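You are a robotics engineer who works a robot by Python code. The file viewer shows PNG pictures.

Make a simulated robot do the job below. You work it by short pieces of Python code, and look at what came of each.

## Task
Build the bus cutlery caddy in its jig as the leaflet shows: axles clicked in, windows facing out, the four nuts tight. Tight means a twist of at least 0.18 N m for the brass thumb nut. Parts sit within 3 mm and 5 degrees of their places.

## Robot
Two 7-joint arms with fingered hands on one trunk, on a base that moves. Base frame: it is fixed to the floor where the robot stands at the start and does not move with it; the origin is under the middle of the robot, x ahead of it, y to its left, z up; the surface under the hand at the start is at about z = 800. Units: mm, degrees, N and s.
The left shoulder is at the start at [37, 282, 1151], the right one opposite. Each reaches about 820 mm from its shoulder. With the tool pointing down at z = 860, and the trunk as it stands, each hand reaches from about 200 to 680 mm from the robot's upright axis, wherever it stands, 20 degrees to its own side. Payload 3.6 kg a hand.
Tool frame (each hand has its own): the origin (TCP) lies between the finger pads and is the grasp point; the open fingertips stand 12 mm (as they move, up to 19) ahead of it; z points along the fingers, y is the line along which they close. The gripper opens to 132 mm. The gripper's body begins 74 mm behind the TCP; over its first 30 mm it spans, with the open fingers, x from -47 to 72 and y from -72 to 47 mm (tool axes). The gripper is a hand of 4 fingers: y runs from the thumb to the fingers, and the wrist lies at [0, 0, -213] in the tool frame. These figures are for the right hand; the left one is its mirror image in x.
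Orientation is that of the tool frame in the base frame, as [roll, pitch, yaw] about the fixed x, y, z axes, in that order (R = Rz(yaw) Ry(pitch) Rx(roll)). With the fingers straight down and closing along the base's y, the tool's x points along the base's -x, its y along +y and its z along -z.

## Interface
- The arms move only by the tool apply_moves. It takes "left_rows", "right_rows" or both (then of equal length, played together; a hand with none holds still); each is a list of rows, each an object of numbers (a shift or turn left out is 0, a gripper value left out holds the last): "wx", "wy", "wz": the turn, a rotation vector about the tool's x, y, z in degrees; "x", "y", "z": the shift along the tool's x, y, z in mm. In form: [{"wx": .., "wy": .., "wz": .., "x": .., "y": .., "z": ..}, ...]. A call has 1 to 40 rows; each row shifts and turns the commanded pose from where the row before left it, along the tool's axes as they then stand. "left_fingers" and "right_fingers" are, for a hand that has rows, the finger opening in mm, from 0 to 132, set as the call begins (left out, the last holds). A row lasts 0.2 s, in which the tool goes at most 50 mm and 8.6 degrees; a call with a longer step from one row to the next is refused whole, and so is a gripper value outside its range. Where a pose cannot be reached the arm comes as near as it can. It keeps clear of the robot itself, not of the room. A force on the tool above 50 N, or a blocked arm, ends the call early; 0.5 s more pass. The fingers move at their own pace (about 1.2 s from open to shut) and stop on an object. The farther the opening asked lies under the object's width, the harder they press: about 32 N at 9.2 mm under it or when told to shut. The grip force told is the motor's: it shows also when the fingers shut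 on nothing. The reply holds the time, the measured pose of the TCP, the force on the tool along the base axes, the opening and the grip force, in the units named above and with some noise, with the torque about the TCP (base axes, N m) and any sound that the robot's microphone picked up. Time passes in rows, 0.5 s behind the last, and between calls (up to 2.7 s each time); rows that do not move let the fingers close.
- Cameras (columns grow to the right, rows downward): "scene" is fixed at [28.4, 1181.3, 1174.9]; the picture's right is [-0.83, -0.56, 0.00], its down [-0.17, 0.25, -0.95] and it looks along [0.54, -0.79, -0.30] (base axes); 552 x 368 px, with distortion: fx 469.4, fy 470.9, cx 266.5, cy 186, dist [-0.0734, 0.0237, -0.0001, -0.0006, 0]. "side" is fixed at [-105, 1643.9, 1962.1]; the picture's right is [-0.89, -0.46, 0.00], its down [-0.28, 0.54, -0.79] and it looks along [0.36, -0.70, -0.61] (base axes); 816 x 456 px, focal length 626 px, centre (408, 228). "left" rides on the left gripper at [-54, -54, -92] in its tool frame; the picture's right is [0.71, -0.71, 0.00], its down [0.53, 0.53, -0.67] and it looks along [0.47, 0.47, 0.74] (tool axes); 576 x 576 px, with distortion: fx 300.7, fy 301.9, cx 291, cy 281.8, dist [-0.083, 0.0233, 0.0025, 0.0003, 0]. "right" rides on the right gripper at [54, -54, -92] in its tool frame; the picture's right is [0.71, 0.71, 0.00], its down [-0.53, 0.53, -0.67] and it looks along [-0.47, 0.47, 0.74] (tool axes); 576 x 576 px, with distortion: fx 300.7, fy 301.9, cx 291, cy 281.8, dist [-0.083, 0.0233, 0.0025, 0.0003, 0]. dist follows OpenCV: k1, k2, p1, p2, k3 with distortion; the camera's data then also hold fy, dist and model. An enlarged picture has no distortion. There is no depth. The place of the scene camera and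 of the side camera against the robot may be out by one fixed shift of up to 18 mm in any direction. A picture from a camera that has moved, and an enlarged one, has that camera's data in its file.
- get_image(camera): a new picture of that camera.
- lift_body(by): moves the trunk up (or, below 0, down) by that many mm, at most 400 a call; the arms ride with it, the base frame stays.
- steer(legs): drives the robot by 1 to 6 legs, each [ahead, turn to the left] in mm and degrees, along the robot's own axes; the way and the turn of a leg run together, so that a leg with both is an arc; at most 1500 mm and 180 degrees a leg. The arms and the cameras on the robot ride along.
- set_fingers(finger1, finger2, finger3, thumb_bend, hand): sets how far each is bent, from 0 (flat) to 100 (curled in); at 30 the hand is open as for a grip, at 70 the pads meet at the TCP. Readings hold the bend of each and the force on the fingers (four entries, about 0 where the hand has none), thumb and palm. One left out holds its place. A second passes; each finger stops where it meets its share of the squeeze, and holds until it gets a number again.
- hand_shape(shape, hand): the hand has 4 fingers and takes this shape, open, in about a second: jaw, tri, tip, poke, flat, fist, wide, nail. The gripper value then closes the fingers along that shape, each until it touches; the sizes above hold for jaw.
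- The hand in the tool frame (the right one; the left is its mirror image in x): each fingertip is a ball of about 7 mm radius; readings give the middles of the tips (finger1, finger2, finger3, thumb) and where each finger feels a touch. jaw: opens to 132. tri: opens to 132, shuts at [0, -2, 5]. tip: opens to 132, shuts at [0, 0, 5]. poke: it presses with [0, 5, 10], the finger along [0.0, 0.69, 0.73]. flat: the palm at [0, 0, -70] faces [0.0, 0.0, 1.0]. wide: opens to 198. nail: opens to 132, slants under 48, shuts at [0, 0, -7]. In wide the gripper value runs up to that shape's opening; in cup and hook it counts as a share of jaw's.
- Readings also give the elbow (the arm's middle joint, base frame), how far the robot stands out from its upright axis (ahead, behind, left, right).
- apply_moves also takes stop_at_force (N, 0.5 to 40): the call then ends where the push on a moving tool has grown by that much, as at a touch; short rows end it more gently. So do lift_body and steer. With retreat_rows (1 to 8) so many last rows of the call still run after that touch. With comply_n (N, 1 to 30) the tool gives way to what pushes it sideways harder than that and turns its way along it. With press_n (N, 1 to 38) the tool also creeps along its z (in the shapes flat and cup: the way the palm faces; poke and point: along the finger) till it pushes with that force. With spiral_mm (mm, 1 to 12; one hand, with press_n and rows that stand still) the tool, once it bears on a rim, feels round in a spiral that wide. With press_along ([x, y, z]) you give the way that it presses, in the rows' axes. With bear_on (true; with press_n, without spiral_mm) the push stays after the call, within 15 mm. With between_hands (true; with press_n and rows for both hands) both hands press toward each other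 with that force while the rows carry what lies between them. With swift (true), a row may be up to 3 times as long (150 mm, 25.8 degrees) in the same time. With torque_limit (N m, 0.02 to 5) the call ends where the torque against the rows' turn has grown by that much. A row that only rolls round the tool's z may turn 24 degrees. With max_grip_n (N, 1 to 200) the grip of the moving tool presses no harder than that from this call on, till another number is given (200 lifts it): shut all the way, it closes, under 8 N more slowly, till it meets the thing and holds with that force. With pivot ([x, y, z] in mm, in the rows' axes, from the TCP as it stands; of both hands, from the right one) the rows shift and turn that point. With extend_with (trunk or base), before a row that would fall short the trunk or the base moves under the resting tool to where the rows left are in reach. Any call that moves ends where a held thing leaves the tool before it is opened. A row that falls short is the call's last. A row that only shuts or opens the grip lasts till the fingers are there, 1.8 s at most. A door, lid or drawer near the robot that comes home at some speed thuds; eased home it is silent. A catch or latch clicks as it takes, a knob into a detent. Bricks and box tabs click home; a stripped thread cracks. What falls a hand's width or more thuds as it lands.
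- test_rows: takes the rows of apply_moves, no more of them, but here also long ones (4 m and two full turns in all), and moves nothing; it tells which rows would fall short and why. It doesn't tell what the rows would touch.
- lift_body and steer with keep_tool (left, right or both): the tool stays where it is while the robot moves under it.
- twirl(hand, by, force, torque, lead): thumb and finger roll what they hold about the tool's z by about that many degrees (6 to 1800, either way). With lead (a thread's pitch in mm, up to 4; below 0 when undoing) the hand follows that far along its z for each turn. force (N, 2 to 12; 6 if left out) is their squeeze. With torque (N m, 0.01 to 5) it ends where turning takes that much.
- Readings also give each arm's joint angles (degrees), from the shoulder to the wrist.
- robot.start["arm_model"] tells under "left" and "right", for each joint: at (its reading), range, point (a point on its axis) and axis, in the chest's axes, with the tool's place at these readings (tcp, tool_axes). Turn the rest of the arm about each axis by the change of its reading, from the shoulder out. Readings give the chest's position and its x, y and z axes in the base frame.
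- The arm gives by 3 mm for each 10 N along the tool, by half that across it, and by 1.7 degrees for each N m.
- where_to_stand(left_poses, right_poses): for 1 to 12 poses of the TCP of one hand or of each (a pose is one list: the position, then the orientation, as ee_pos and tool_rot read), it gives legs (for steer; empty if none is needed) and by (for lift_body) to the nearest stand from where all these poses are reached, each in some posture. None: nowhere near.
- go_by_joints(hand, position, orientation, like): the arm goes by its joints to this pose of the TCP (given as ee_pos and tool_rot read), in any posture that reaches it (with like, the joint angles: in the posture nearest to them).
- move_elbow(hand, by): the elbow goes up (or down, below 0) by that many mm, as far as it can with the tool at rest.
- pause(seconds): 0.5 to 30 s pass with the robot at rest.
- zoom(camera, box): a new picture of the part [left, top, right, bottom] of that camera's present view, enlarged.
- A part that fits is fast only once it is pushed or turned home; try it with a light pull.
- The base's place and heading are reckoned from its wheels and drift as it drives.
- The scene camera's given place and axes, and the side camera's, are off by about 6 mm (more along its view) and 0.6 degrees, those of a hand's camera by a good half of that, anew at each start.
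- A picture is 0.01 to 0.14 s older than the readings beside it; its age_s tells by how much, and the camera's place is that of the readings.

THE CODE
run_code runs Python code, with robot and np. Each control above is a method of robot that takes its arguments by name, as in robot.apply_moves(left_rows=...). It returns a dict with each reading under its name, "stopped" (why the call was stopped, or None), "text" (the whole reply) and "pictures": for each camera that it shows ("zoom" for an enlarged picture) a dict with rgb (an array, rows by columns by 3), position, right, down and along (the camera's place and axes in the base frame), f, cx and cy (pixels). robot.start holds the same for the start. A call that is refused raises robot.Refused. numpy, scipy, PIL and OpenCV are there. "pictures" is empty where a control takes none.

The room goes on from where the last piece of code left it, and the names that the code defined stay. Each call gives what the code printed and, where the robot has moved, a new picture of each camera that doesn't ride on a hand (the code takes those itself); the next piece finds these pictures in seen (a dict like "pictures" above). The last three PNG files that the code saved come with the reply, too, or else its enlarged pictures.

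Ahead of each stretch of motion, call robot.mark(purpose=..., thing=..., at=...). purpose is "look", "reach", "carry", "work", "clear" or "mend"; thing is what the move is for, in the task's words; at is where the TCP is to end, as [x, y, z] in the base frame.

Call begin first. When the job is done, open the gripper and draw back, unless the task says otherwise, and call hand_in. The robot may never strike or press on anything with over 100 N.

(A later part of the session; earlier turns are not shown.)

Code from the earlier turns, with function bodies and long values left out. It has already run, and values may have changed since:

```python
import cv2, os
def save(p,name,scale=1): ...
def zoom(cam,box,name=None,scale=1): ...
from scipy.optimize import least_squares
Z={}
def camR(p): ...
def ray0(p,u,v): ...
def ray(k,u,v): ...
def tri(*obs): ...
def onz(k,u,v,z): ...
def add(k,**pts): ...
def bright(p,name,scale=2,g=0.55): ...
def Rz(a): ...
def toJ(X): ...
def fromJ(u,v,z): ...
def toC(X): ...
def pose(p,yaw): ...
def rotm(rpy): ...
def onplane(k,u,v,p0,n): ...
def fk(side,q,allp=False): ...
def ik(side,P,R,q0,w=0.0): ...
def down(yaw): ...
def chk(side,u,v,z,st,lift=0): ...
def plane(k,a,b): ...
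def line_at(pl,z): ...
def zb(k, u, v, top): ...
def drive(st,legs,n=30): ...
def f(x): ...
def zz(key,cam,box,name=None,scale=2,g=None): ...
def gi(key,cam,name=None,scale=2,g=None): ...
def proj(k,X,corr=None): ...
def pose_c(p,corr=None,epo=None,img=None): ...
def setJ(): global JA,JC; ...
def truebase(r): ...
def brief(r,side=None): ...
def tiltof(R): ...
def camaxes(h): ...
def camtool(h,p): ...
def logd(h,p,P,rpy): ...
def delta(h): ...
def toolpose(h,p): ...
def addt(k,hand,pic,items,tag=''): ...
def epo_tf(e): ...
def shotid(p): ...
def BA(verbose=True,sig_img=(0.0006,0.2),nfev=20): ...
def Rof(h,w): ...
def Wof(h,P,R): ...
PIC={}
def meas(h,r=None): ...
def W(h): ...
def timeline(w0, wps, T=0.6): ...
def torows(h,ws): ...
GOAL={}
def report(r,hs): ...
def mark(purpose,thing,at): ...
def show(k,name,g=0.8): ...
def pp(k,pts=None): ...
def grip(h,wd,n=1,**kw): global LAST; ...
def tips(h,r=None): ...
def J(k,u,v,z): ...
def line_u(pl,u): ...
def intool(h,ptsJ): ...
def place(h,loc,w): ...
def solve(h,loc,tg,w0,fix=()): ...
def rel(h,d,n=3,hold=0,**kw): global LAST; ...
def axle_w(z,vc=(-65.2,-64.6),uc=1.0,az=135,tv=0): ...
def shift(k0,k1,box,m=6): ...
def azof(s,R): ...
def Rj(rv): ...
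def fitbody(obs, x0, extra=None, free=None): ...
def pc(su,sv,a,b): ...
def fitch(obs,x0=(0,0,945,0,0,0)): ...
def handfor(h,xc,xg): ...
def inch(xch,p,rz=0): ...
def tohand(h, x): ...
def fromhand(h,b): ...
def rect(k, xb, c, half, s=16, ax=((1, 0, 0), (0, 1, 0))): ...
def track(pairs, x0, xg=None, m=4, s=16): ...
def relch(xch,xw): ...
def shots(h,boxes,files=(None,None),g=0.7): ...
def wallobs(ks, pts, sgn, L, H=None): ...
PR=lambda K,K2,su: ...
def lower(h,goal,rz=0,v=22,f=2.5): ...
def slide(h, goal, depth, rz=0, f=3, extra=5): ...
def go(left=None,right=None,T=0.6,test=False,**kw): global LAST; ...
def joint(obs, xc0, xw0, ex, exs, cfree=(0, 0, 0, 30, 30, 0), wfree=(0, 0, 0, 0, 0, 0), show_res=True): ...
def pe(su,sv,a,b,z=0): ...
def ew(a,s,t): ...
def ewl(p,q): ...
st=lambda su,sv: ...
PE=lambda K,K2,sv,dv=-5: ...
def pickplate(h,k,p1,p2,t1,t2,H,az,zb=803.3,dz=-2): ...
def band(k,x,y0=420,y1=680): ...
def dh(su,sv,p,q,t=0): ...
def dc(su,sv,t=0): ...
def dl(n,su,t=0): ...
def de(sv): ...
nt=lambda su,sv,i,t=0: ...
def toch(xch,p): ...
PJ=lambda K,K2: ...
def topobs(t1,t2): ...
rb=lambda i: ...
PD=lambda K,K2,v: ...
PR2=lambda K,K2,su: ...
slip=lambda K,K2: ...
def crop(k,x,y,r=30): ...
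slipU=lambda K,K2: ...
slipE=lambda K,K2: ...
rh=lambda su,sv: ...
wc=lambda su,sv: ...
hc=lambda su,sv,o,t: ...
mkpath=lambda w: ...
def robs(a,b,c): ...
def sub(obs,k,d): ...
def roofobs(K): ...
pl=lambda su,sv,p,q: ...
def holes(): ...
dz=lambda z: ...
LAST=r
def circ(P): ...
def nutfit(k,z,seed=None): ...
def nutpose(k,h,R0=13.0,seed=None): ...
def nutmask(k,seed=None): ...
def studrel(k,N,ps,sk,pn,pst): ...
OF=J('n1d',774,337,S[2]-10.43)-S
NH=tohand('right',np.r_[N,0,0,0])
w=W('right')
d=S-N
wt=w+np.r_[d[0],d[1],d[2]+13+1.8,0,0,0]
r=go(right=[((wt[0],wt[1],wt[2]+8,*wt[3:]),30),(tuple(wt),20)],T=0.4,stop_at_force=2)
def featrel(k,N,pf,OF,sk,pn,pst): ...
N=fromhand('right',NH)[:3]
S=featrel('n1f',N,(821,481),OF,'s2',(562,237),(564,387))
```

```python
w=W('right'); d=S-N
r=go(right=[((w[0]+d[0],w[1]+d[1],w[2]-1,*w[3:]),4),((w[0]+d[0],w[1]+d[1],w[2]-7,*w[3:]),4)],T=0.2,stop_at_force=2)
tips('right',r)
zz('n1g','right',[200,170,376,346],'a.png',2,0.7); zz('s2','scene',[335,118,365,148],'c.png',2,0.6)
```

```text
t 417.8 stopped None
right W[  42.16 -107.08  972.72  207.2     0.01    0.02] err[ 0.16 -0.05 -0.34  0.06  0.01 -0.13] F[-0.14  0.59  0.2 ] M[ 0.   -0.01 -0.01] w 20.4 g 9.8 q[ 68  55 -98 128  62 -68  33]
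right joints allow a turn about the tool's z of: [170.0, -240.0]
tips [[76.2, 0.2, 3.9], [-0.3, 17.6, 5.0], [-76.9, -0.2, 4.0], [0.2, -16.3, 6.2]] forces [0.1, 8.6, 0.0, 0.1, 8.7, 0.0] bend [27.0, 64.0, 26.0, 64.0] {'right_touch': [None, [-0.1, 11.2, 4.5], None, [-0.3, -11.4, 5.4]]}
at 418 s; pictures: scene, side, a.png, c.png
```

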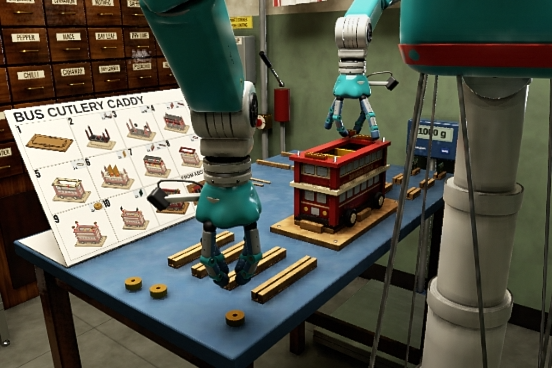

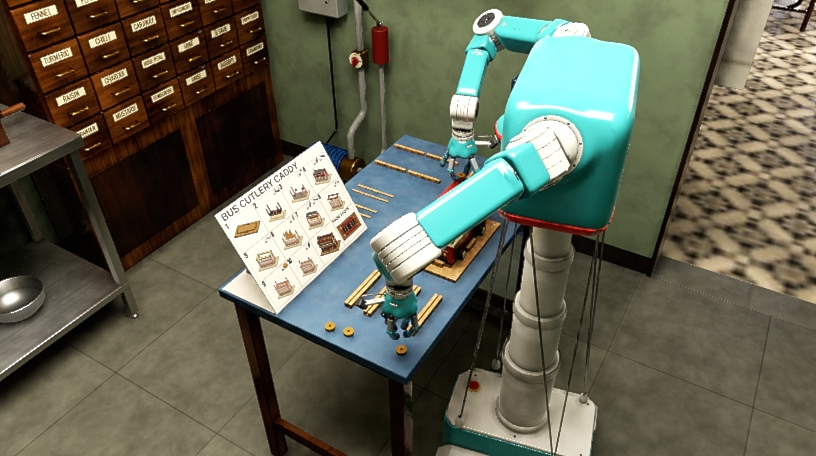

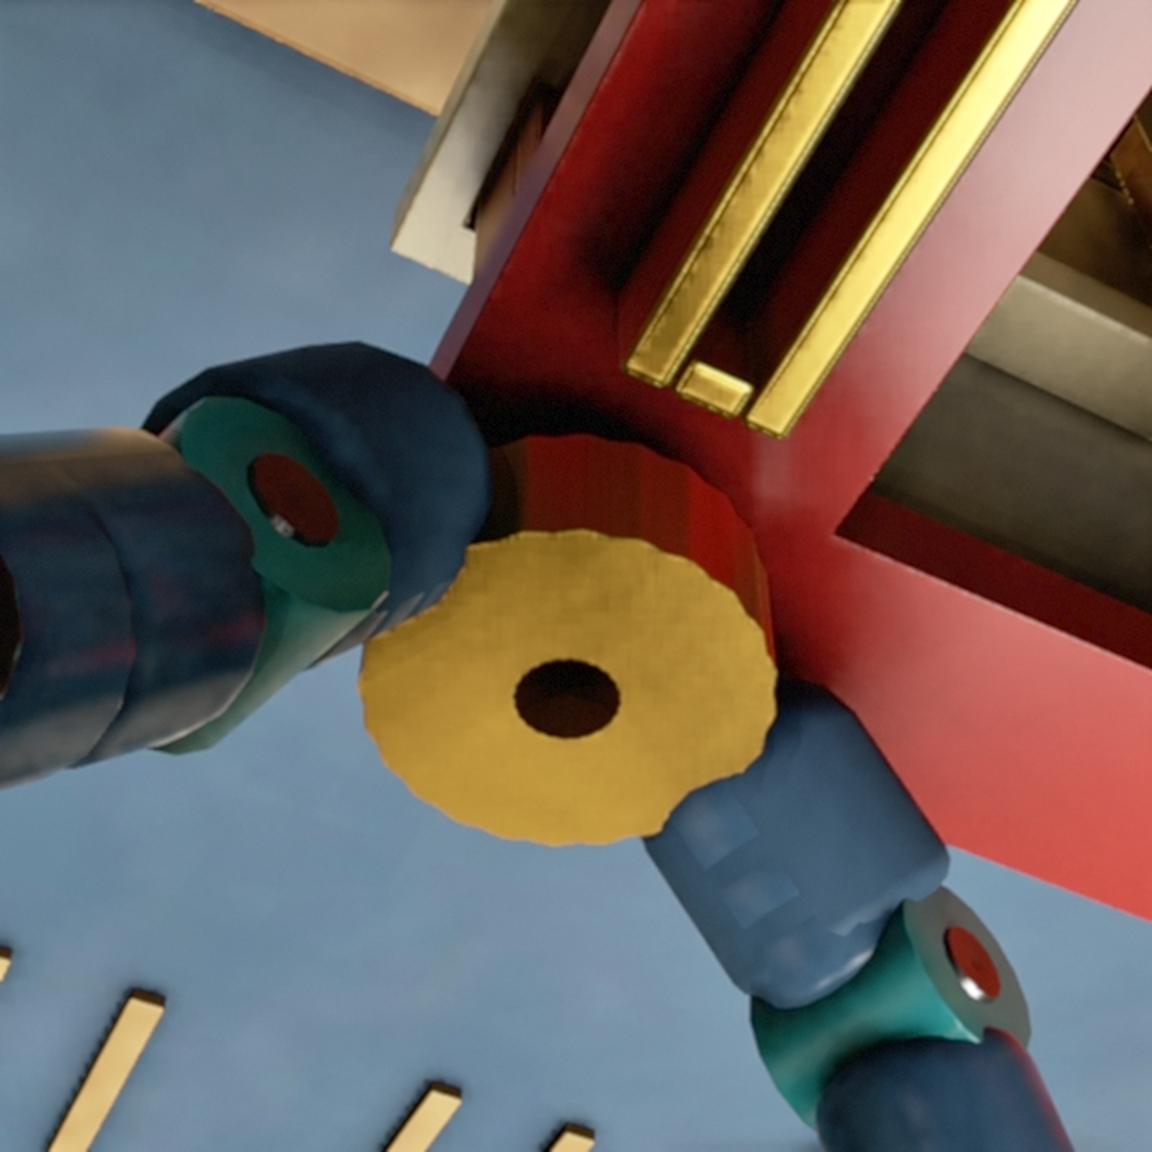

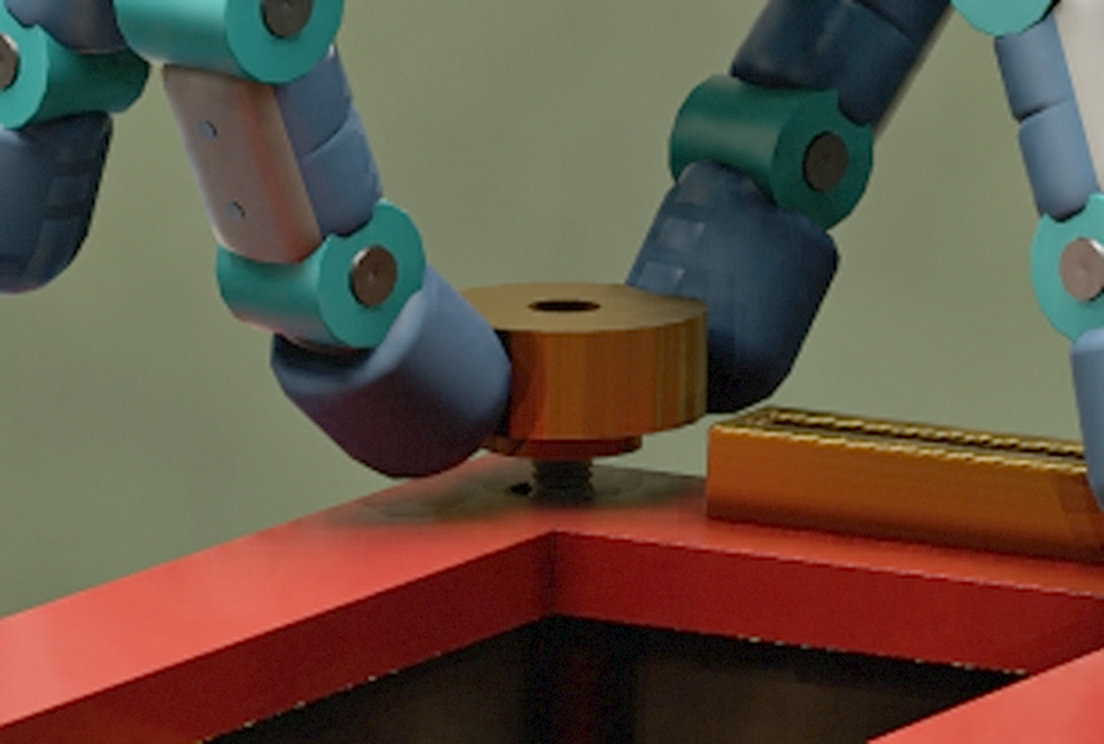

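```python
w=W('right')
r=go(right=[((w[0],w[1],w[2]-4,*w[3:]),4)],T=0.2,stop_at_force=2)
tips('right',r)
zz('n1g','right',[200,170,376,346],'a.png',2,0.7); zz('s2','scene',[335,118,365,148],'c.png',2,0.6)
```

```text
t 419.3 stopped stopped in row 5 (right hand): the force on the tool changed by as much as was asked; the commanded pose now lies on the row's line, as far along as the tool got
right W[  43.47 -106.67  970.88  207.23    0.04    0.04] err[1.31 0.4  2.16 0.03 0.02 0.02] F[-1.08 -0.27  0.7 ] M[-0.02  0.04  0.04] w 20.7 g 10.4 q[ 67  54 -98 127  62 -68  33]
right joints allow a turn about the tool's z of: [170.0, -240.0]
stopped in row 5 (right hand): the force on the tool changed by as much as was asked; the commanded pose now lies on the row's line, as far along as the tool got
tips [[76.2, 0.2, 3.9], [0.0, 15.6, 5.2], [-76.9, -0.2, 4.0], [0.2, -16.3, 6.2]] forces [0.0, 9.4, 0.0, 0.0, 9.5, 0.1] bend [27.0, 64.0, 26.0, 64.0] {'right_touch': [None, [-0.1, 11.9, 5.3], None, [0.0, -12.5, 4.8]]}
at 419 s; pictures: scene, side, a.png, c.png
```

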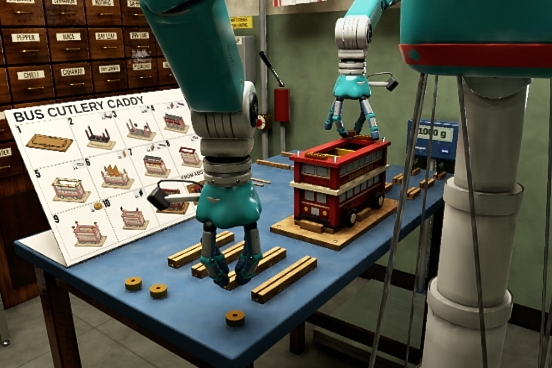

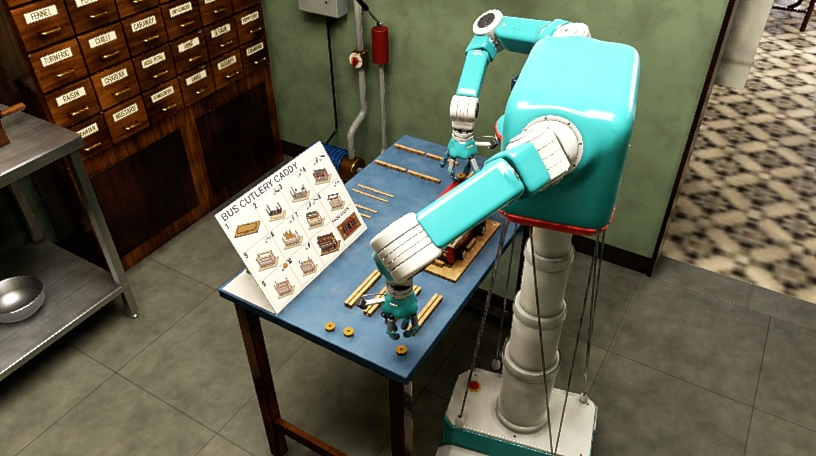

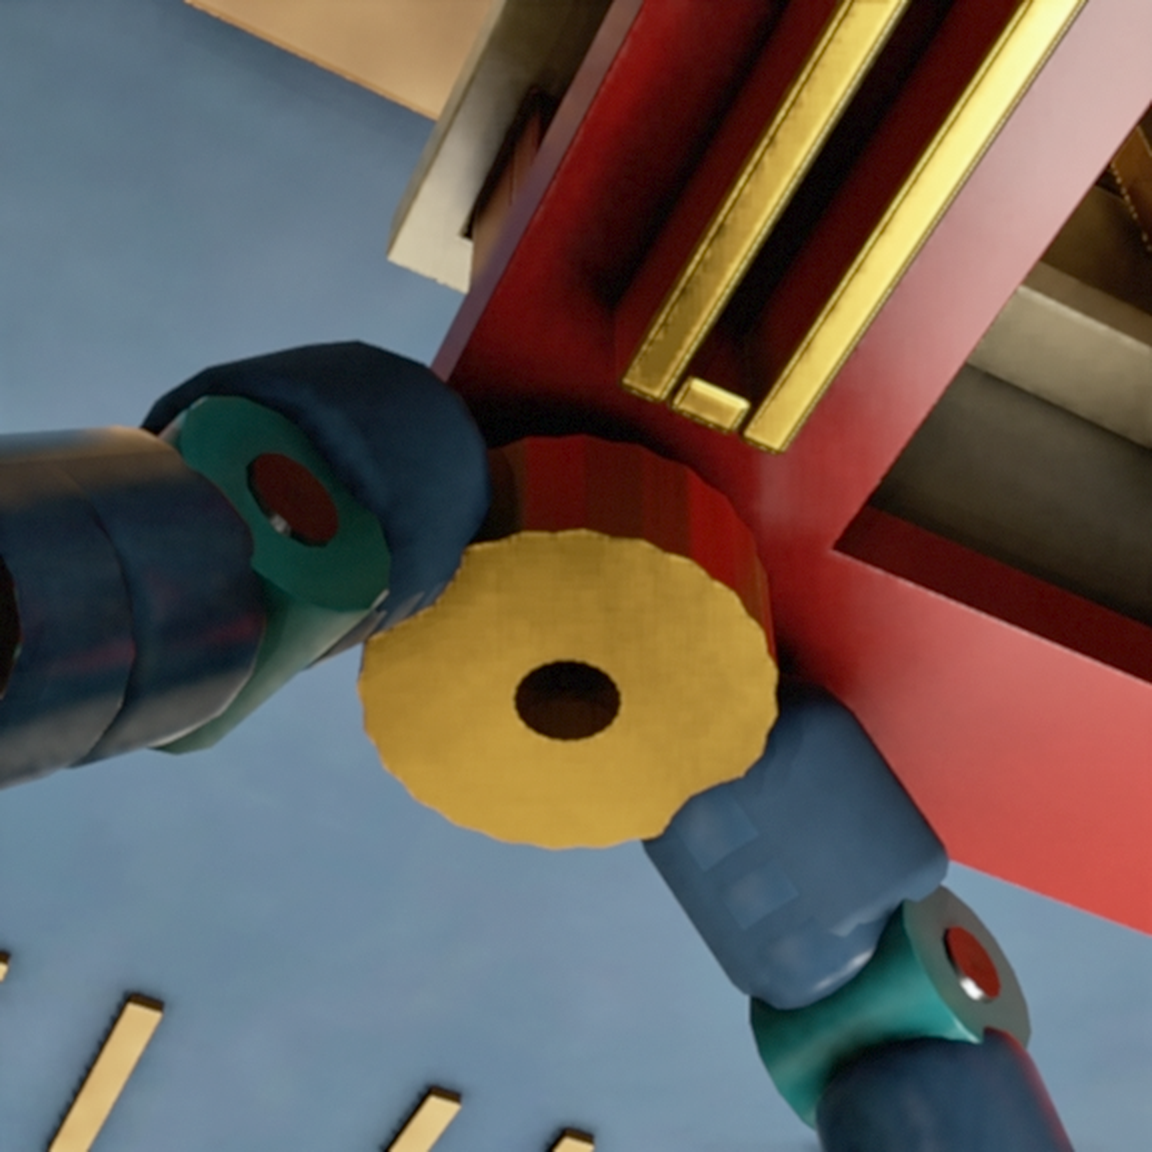

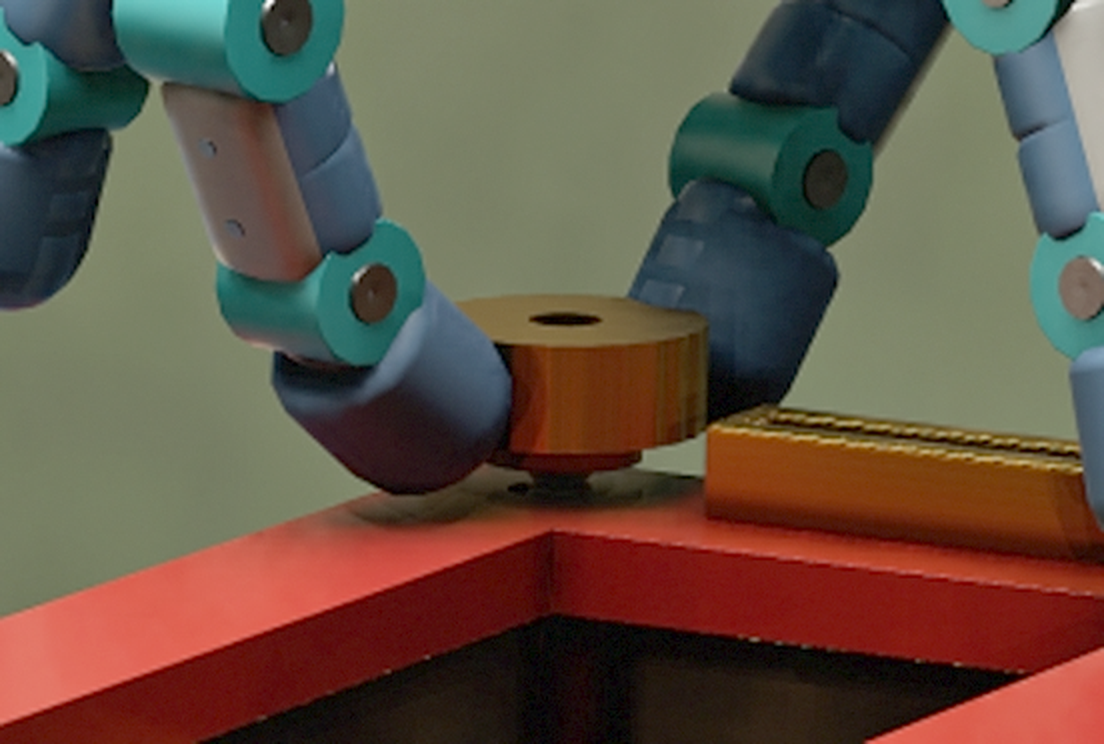

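```python
mark('work','brass thumb nut',(42,-106.7,968))
r=robot.twirl(hand='right',by=360,force=6,torque=0.25,lead=1.0); LAST=r; report(r,['right']); tips('right',r)
print('\n'.join(l for l in r['text'].split('\n') if not l.startswith('left')))
zz('n1g','right',[200,170,376,346],'a.png',2,0.7); zz('s2','scene',[335,118,365,148],'c.png',2,0.6)
```

```text
t 522.9 stopped None
right W[  41.49 -110.61  967.77   84.45    1.     -0.02] err[  -0.67   -3.53   -0.95 -122.75    0.99   -0.04] F[-0.54  0.57  0.5 ] M[ 0.04  0.02 -0.01] w 74.4 g 0.1 q[  20   39  -43  126   45 -107  126]
fingers rolled: 360.0
strokes: 11
tips [[95.8, 0.1, -8.8], [-0.1, 44.3, 5.0], [-93.6, -0.2, -7.0], [0.2, -44.4, 5.2]] forces [0.1, 0.1, 0.1, 0.1, 0.0, 0.0] bend [5.0, 47.0, 7.0, 48.0] {}
time: 522.9
right_ee_pos: [487.2, 213.0, 967.7]
right_tool_rot: [-179.3, 0.7, 35.7]
right_contact_force: [-0.5, 0.6, 0.5]
right_mean force: [0.14, 0.11, -0.01]
right_moment: [0.04, 0.02, -0.01]
right_grip_width: 74.4
right_grasp_force: 0.1
right_shape: tip
right_bend: [5.0, 47.0, 7.0, 48.0]
right_finger forces: [0.1, 0.1, 0.1, 0.1, 0.0, 0.0]
right_fingertips: [[95.8, 0.1, -8.8], [-0.1, 44.3, 5.0], [-93.6, -0.2, -7.0], [0.2, -44.4, 5.2]]
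right_joint angles: [20.5, 38.6, -43.4, 126.0, 45.1, -106.9, 126.2]
right_elbow: [382.0, -46.7, 1118.0]
trunk travel left (down, up): [-625.0, 51.0]
robot x, y, heading: [167.7, 376.6, 8.8]
stands out: [390.0, 259.0, 613.0, 528.0]
chest position: [167.0, 376.8, 1348.3]
chest axes: [[0.9894, 0.1454, -0.0014], [-0.1454, 0.9894, 0.0], [0.0013, 0.0002, 1.0]]
fingers rolled: 360.0
strokes: 11
at 523 s; pictures: scene, side, a.png, c.png
```

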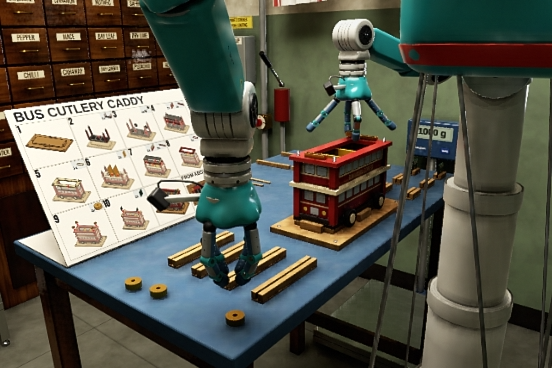

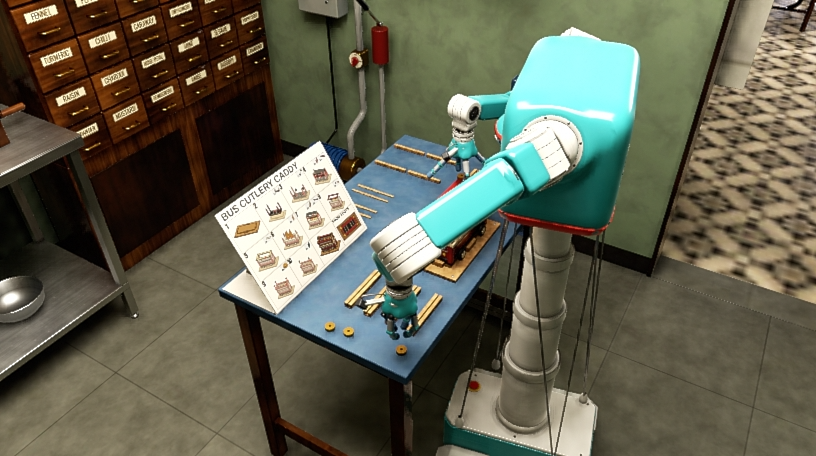

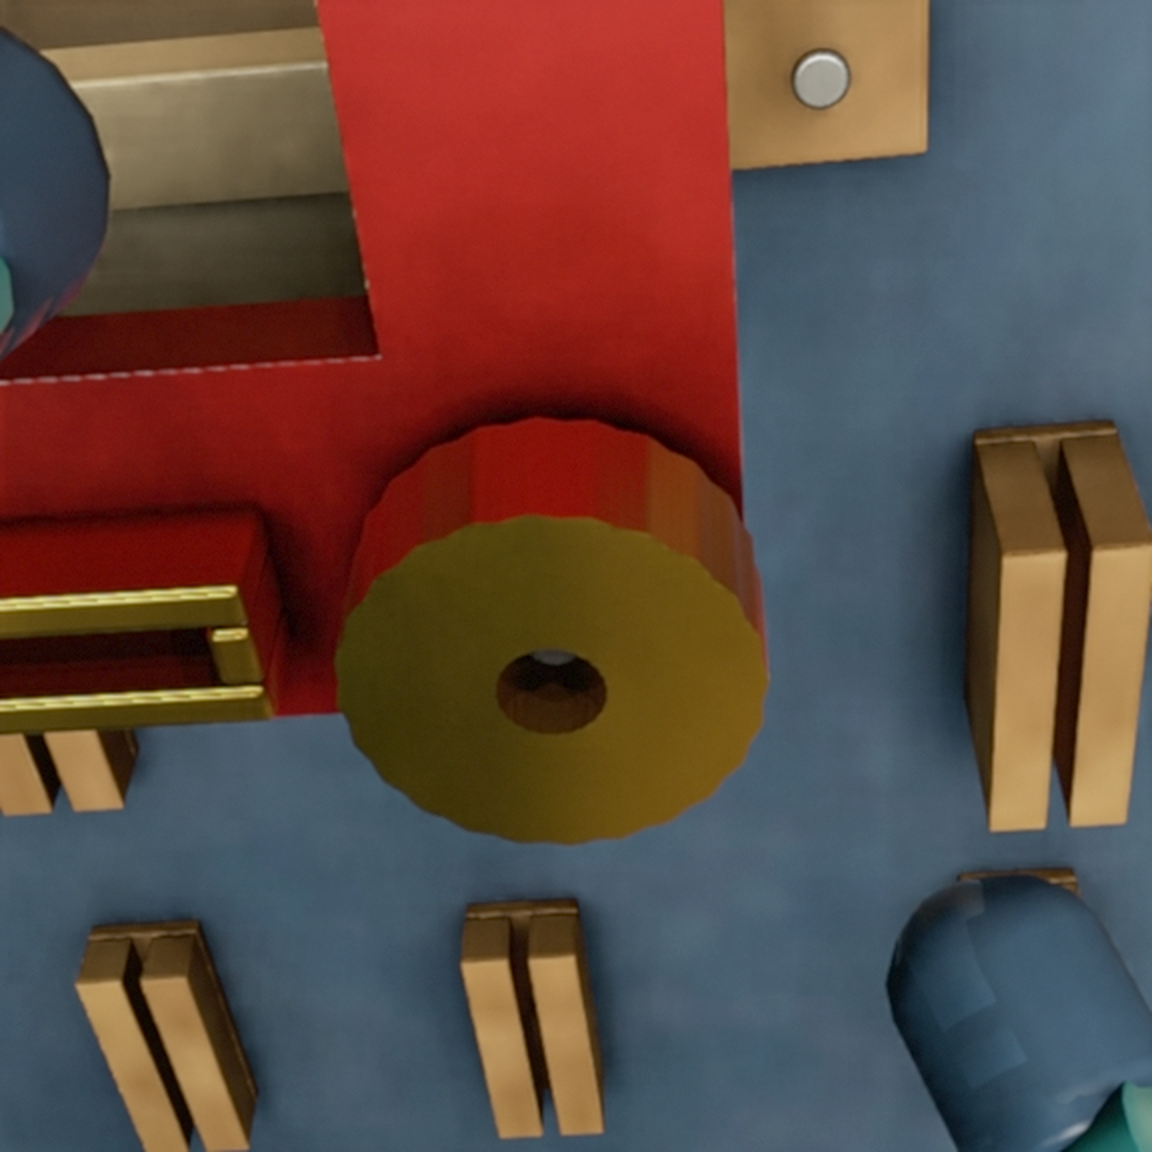

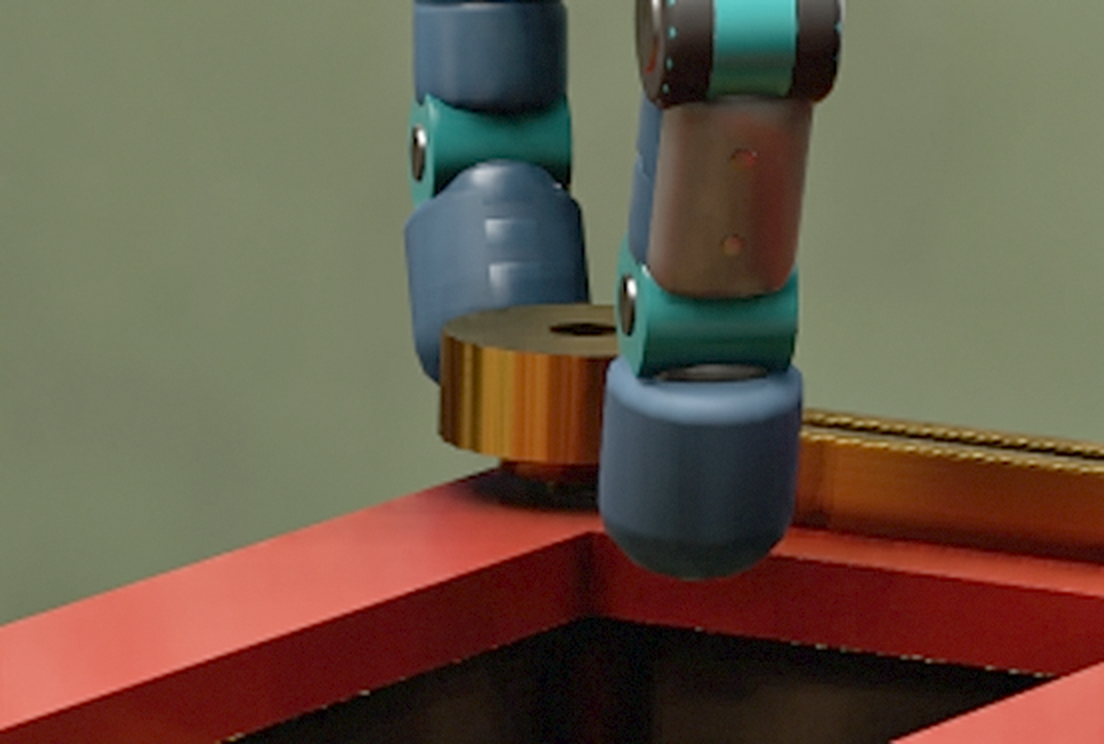

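```python
print(r.keys()); print({k:v for k,v in r.items() if 'sound' in k.lower() or 'heard' in k.lower()})
zz('s','scene',[270,110,410,255],'a.png',2,0.6); show(PIC['right'],'b.png',0.7); zz('sd','side',[400,150,530,290],'c.png',2,0.7)
```

```text
dict_keys(['stopped', 'text', 'time', 'left_ee_pos', 'left_tool_rot', 'left_contact_force', 'left_mean force', 'left_moment', 'left_grip_width', 'left_grasp_force', 'left_shape', 'left_bend', 'left_finger forces', 'left_fingertips', 'left_joint angles', 'left_elbow', 'right_ee_pos', 'right_tool_rot', 'right_contact_force', 'right_mean force', 'right_moment', 'right_grip_width', 'right_grasp_force', 'right_shape', 'right_bend', 'right_finger forces', 'right_fingertips', 'right_joint angles', 'right_elbow', 'trunk travel left (down, up)', 'robot x, y, heading', 'stands out', 'chest position', 'chest axes', 'fingers rolled', 'strokes', 'pictures'])
{}
at 523 s; pictures: a.png, b.png, c.png
```

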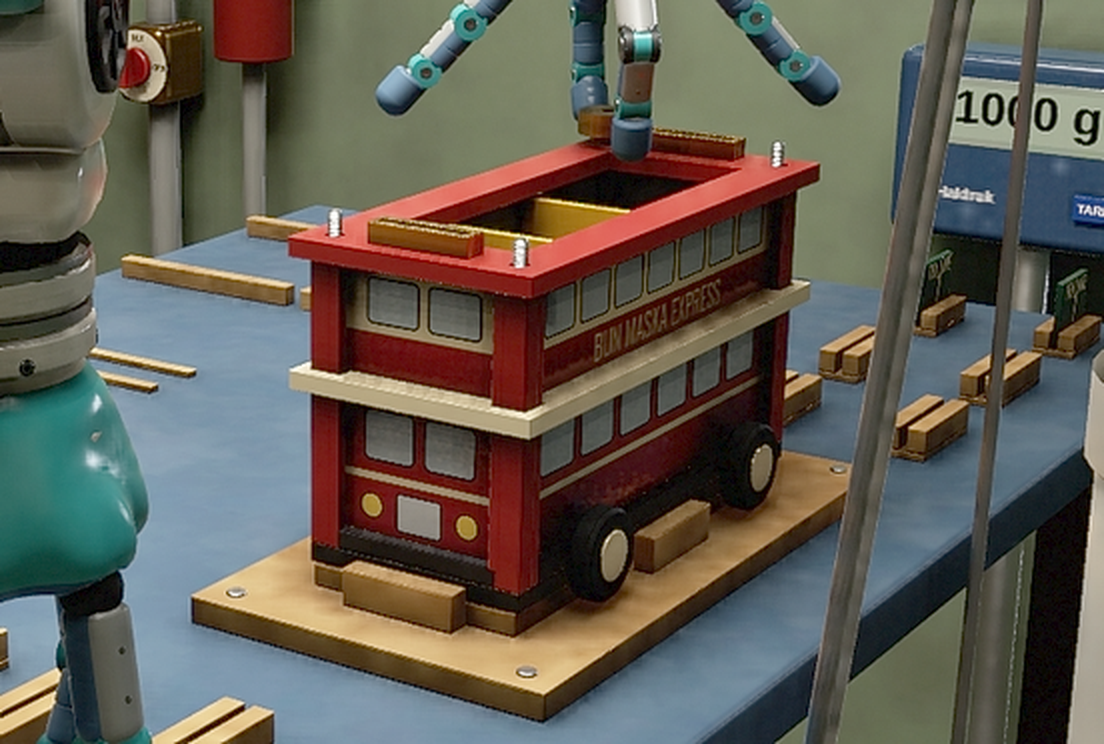

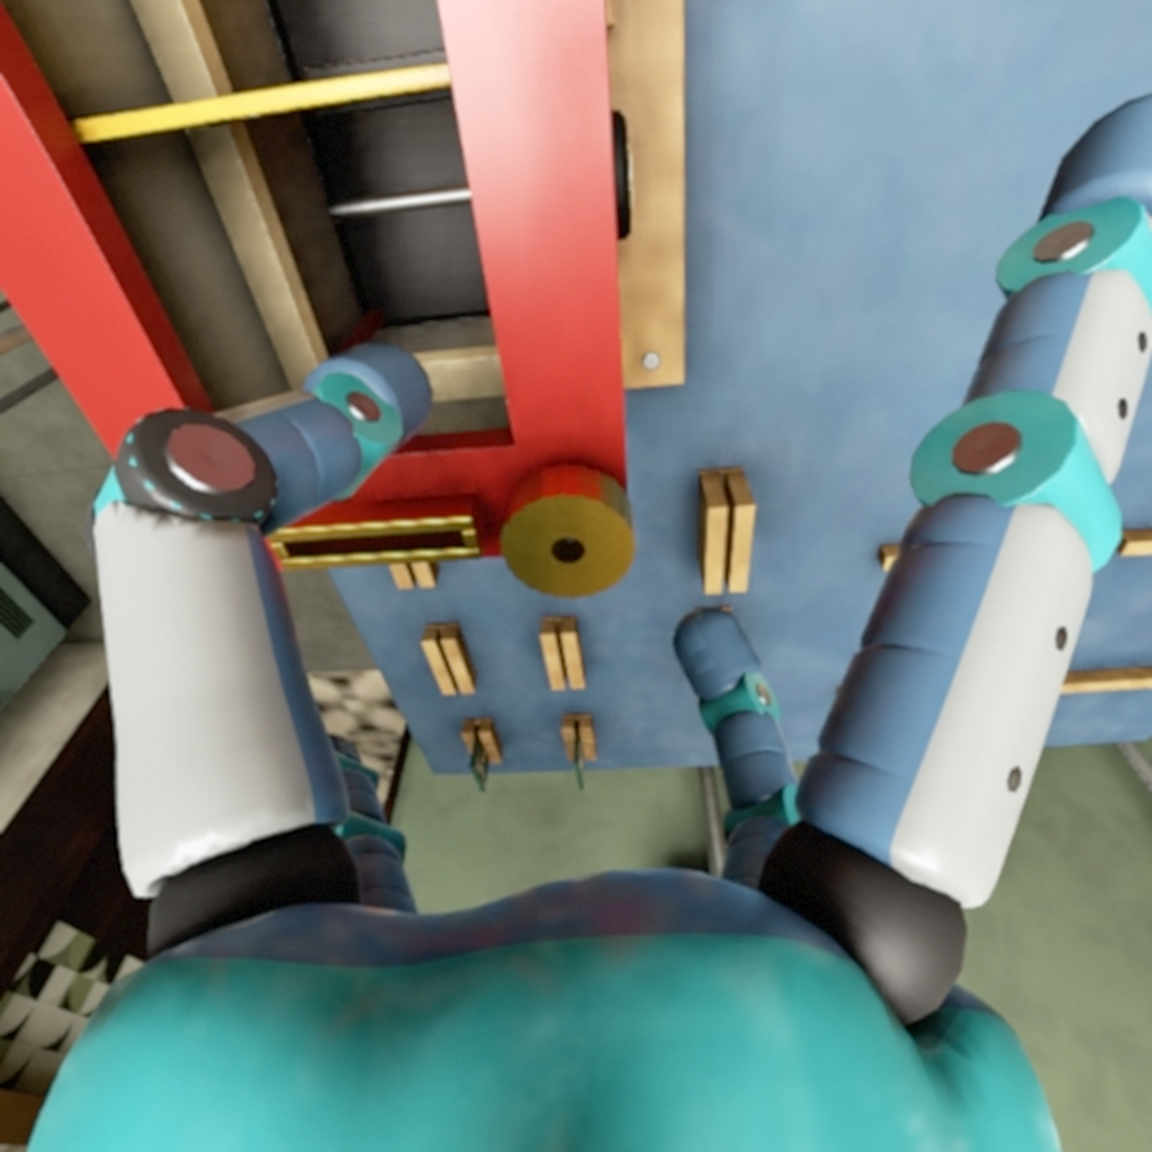

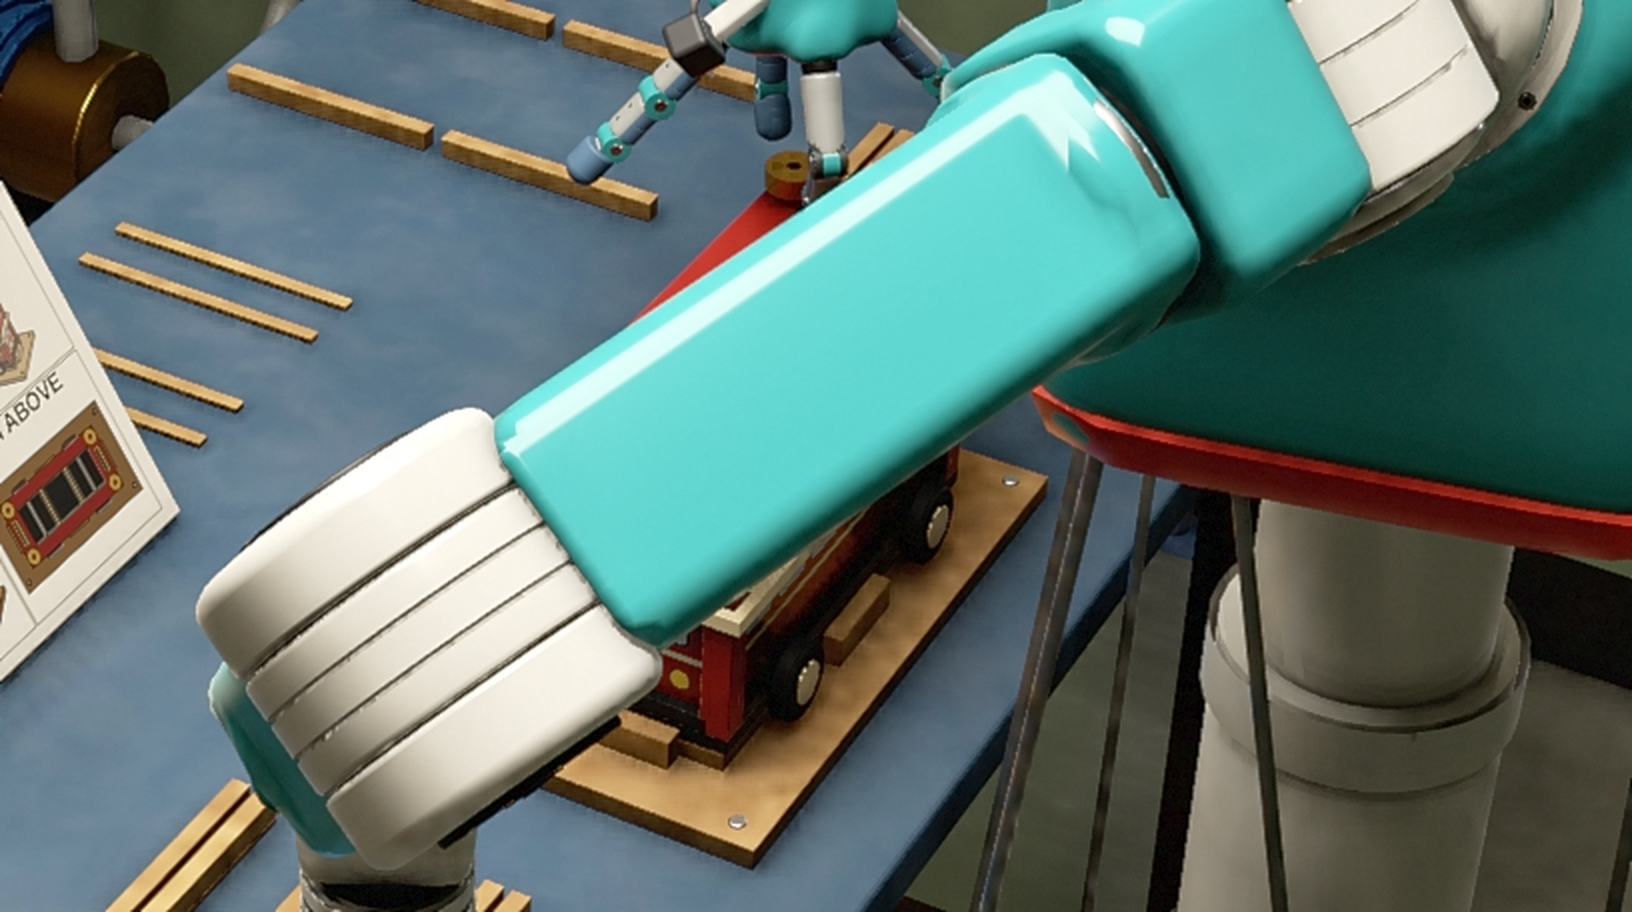

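```python
def nutpose(k,h,R0=13.0,seed=None,z=None):
    c=nutmask(k,seed); zz_=W(h)[2]-2
    P=lambda z,c:np.array([J(k,*p,z) for p in c[::3]])
    for i in range(3):
        x,e=circ(P(zz_,c[0])); cz=Z[k]['position'][2]; zz_=cz-(cz-zz_)*R0/x[2]
    x,e=circ(P(zz_,c[0])); w=W(h)
    print('nut top',np.r_[x[:2],zz_].round(2),'e',round(e,2),'from TCP',(np.r_[x[:2],zz_]-w[:3]).round(2)); return np.r_[x[:2],zz_]
def nutpix(k,h,pc_,pl_,pr_):
    # hole centre and the left and right silhouette points of the top face
    z=W(h)[2]-2; cz=Z[k]['position'][2]
    D=np.linalg.norm(J(k,*pl_,z)-J(k,*pr_,z)); z=cz-(cz-z)*26.3/D; N=J(k,*pc_,z)
    print('nut top',N.round(2),'from TCP',(N-W(h)[:3]).round(2)); return N
N=nutpix('n1g','right',(552,691),(335,668),(769,685))
print('window corner',J('n1g',380,357,953.7).round(2), 'holder',J('n1g',239,587,962.25).round(2),J('n1g',270,717,962.25).round(2))
print(toJ(np.array(r['right_elbow'])).round(0), robot.start['arm_model']['right'][5] if isinstance(robot.start['arm_model']['right'],list) else {k:v for k,v in robot.start['arm_model']['right'].items() if k!='x'})
```

```text
nut top [  41.46 -108.59  969.01] from TCP [-0.04  2.02  1.24]
window corner [ 31.94 -93.55 953.7 ] holder [  21.96 -104.09  962.25] [  21.58 -114.98  962.25]
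[ -47. -374. 1118.] {'at': [91.44, 11.11, -47.78, 91.68, 88.51, -115.2, 7.13], 'range': [[-66.0, 170.0], [-23.0, 147.0], [-147.0, 147.0], [2.0, 144.0], [-164.0, 164.0], [-115.0, 115.0], [-172.0, 172.0]], 'point': [[19.2, -214.7, 1.5], [39.3, -276.6, 21.2], [132.3, -266.4, 20.5], [346.6, -216.4, 31.4], [364.0, -129.7, 70.4], [339.6, 46.1, 153.2], [341.2, 46.1, 98.2]], 'axis': [[-0.0002, -0.9554, 0.2955], [0.0257, -0.2954, -0.955], [0.9941, 0.1086, -0.0068], [0.052, -0.4192, 0.9064], [-0.1246, 0.8978, 0.4223], [0.9919, 0.124, 0.0291], [0.0293, 0.0001, -0.9996]], 'slides': [False, False, False, False, False, False, False], 'tcp': [345.9, 46.1, -59.6], 'tool_axes': [[-0.9996, 0.0001, -0.0293], [0.0001, 1.0, 0.0001], [0.0293, 0.0001, -0.9996]]}
at 523 s; pictures: none, as the robot has not moved
```

```python
def play(h,ws,**kw):
    global LAST
    rows=torows(h,[np.array(x,float) for x in ws])
    t=robot.test_rows(**{h+'_rows':rows})['text']
    if 'every row is in reach' not in t: raise RuntimeError(t)
    r=robot.apply_moves(**{h+'_rows':rows},**kw); LAST=r; GOAL[h]=np.array(ws[-1],float); report(r,[h]); return r
w=W('right'); c=(41.5,-108.2)
ws=[w,(w[0],(w[1]+c[1])/2,w[2]+7,w[3],0.5,0),(*c,981.5,w[3],0,0)]+[(*c,981.5,w[3]+(264-w[3])*i/8,0,0) for i in range(1,9)]+[(*c,975,264,0,0),(*c,969.6,264,0,0)]
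mark('reach','brass thumb nut',(*c,969.6))
r=play('right',ws,right_fingers=40); tips('right',r)
zz('n1g','right',[200,170,376,346],'a.png',2,0.7); zz('s2','scene',[335,118,365,148],'c.png',2,0.6)
```

```text
t 525.6 stopped None
right W[  38.93 -106.37  969.45  263.71    0.05   -0.16] err[-2.57  1.83 -0.15 -0.29  0.05 -0.16] F[ 0.94 -0.64 -0.1 ] M[-0.03  0.03 -0.03] w 38.6 g 0.0 q[ 53  55 -81 129  60 -79 -30]
right joints allow a turn about the tool's z of: [230.0, -190.0]
tips [[95.8, 0.0, -9.9], [0.2, 26.5, 5.9], [-91.6, -0.5, -6.2], [-0.5, -26.5, 5.9]] forces [0.1, 0.0, 0.0, 0.0, 0.0, 0.0] bend [5.0, 58.0, 9.0, 59.0] {}
at 526 s; pictures: scene, side, a.png, c.png
```

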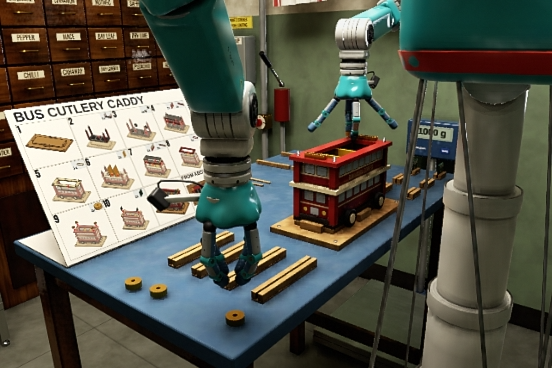

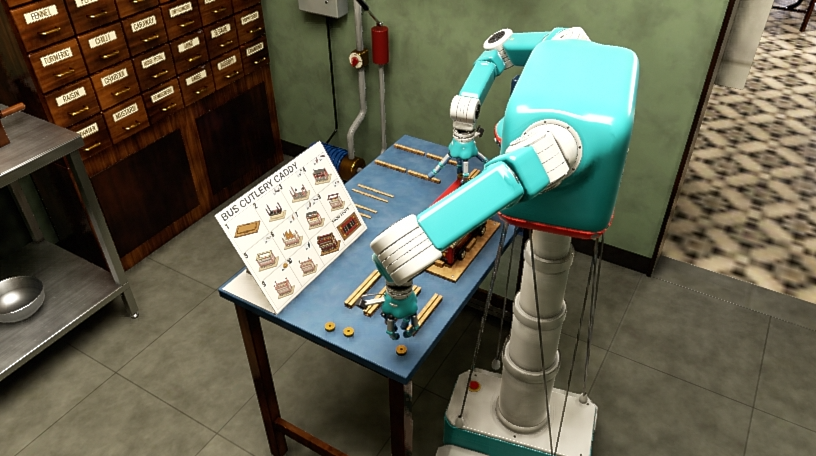

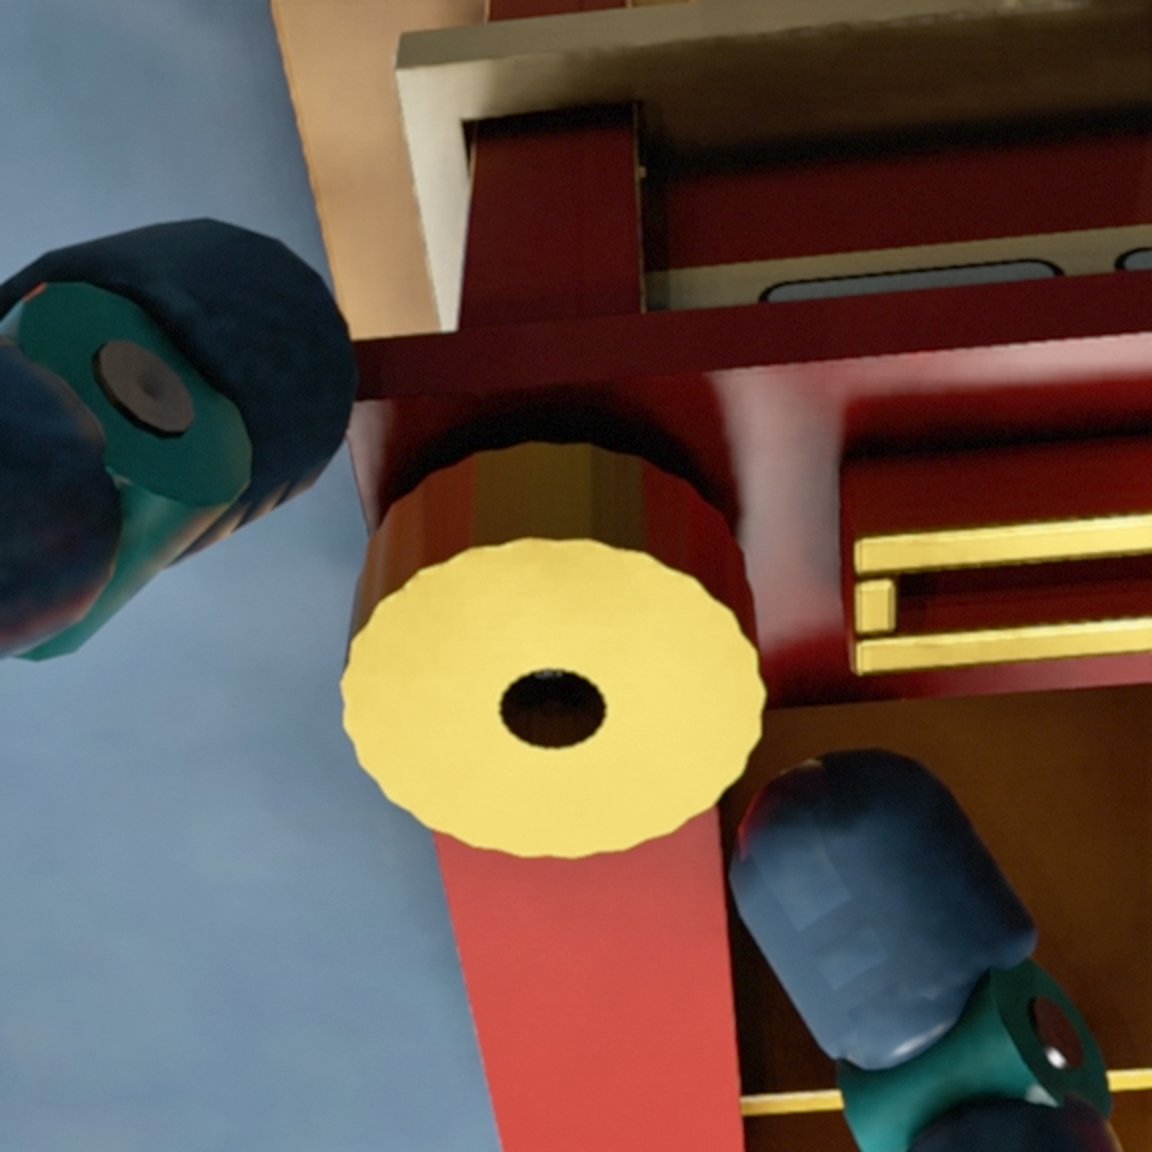

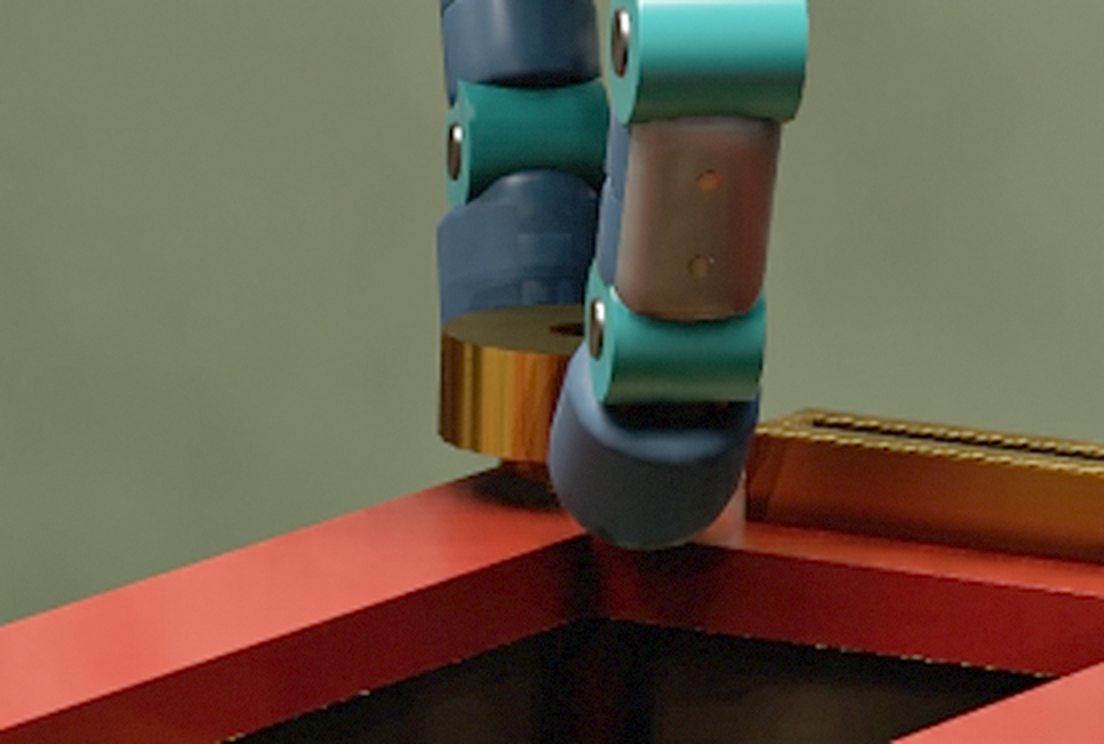

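```python
N=nutpix('n1g','right',(553,709),(341,688),(768,697)); N2=nutpose('n1g','right',seed=(553,800))
print(toJ(np.array(r['right_ee_pos'])).round(2), delta('right'))
def tf(h,N):
    P,R=toolpose(h,Z[PIC[h]]); return R.T@(fromJ(*N)-P)
print(tf('right',N),tf('right',N2))
```

```text
nut top [  39.19 -106.19  969.82] from TCP [0.26 0.18 0.37]
nut top [  39.18 -106.21  969.85] e 0.08 from TCP [0.25 0.15 0.4 ]
[  40.2 -106.1  968.8] [-0.43  0.31  0.22 -0.   -0.    0.  ]
[-0.32 -0.02 -0.37] [-0.29 -0.04 -0.4 ]
at 526 s; pictures: none, as the robot has not moved
```

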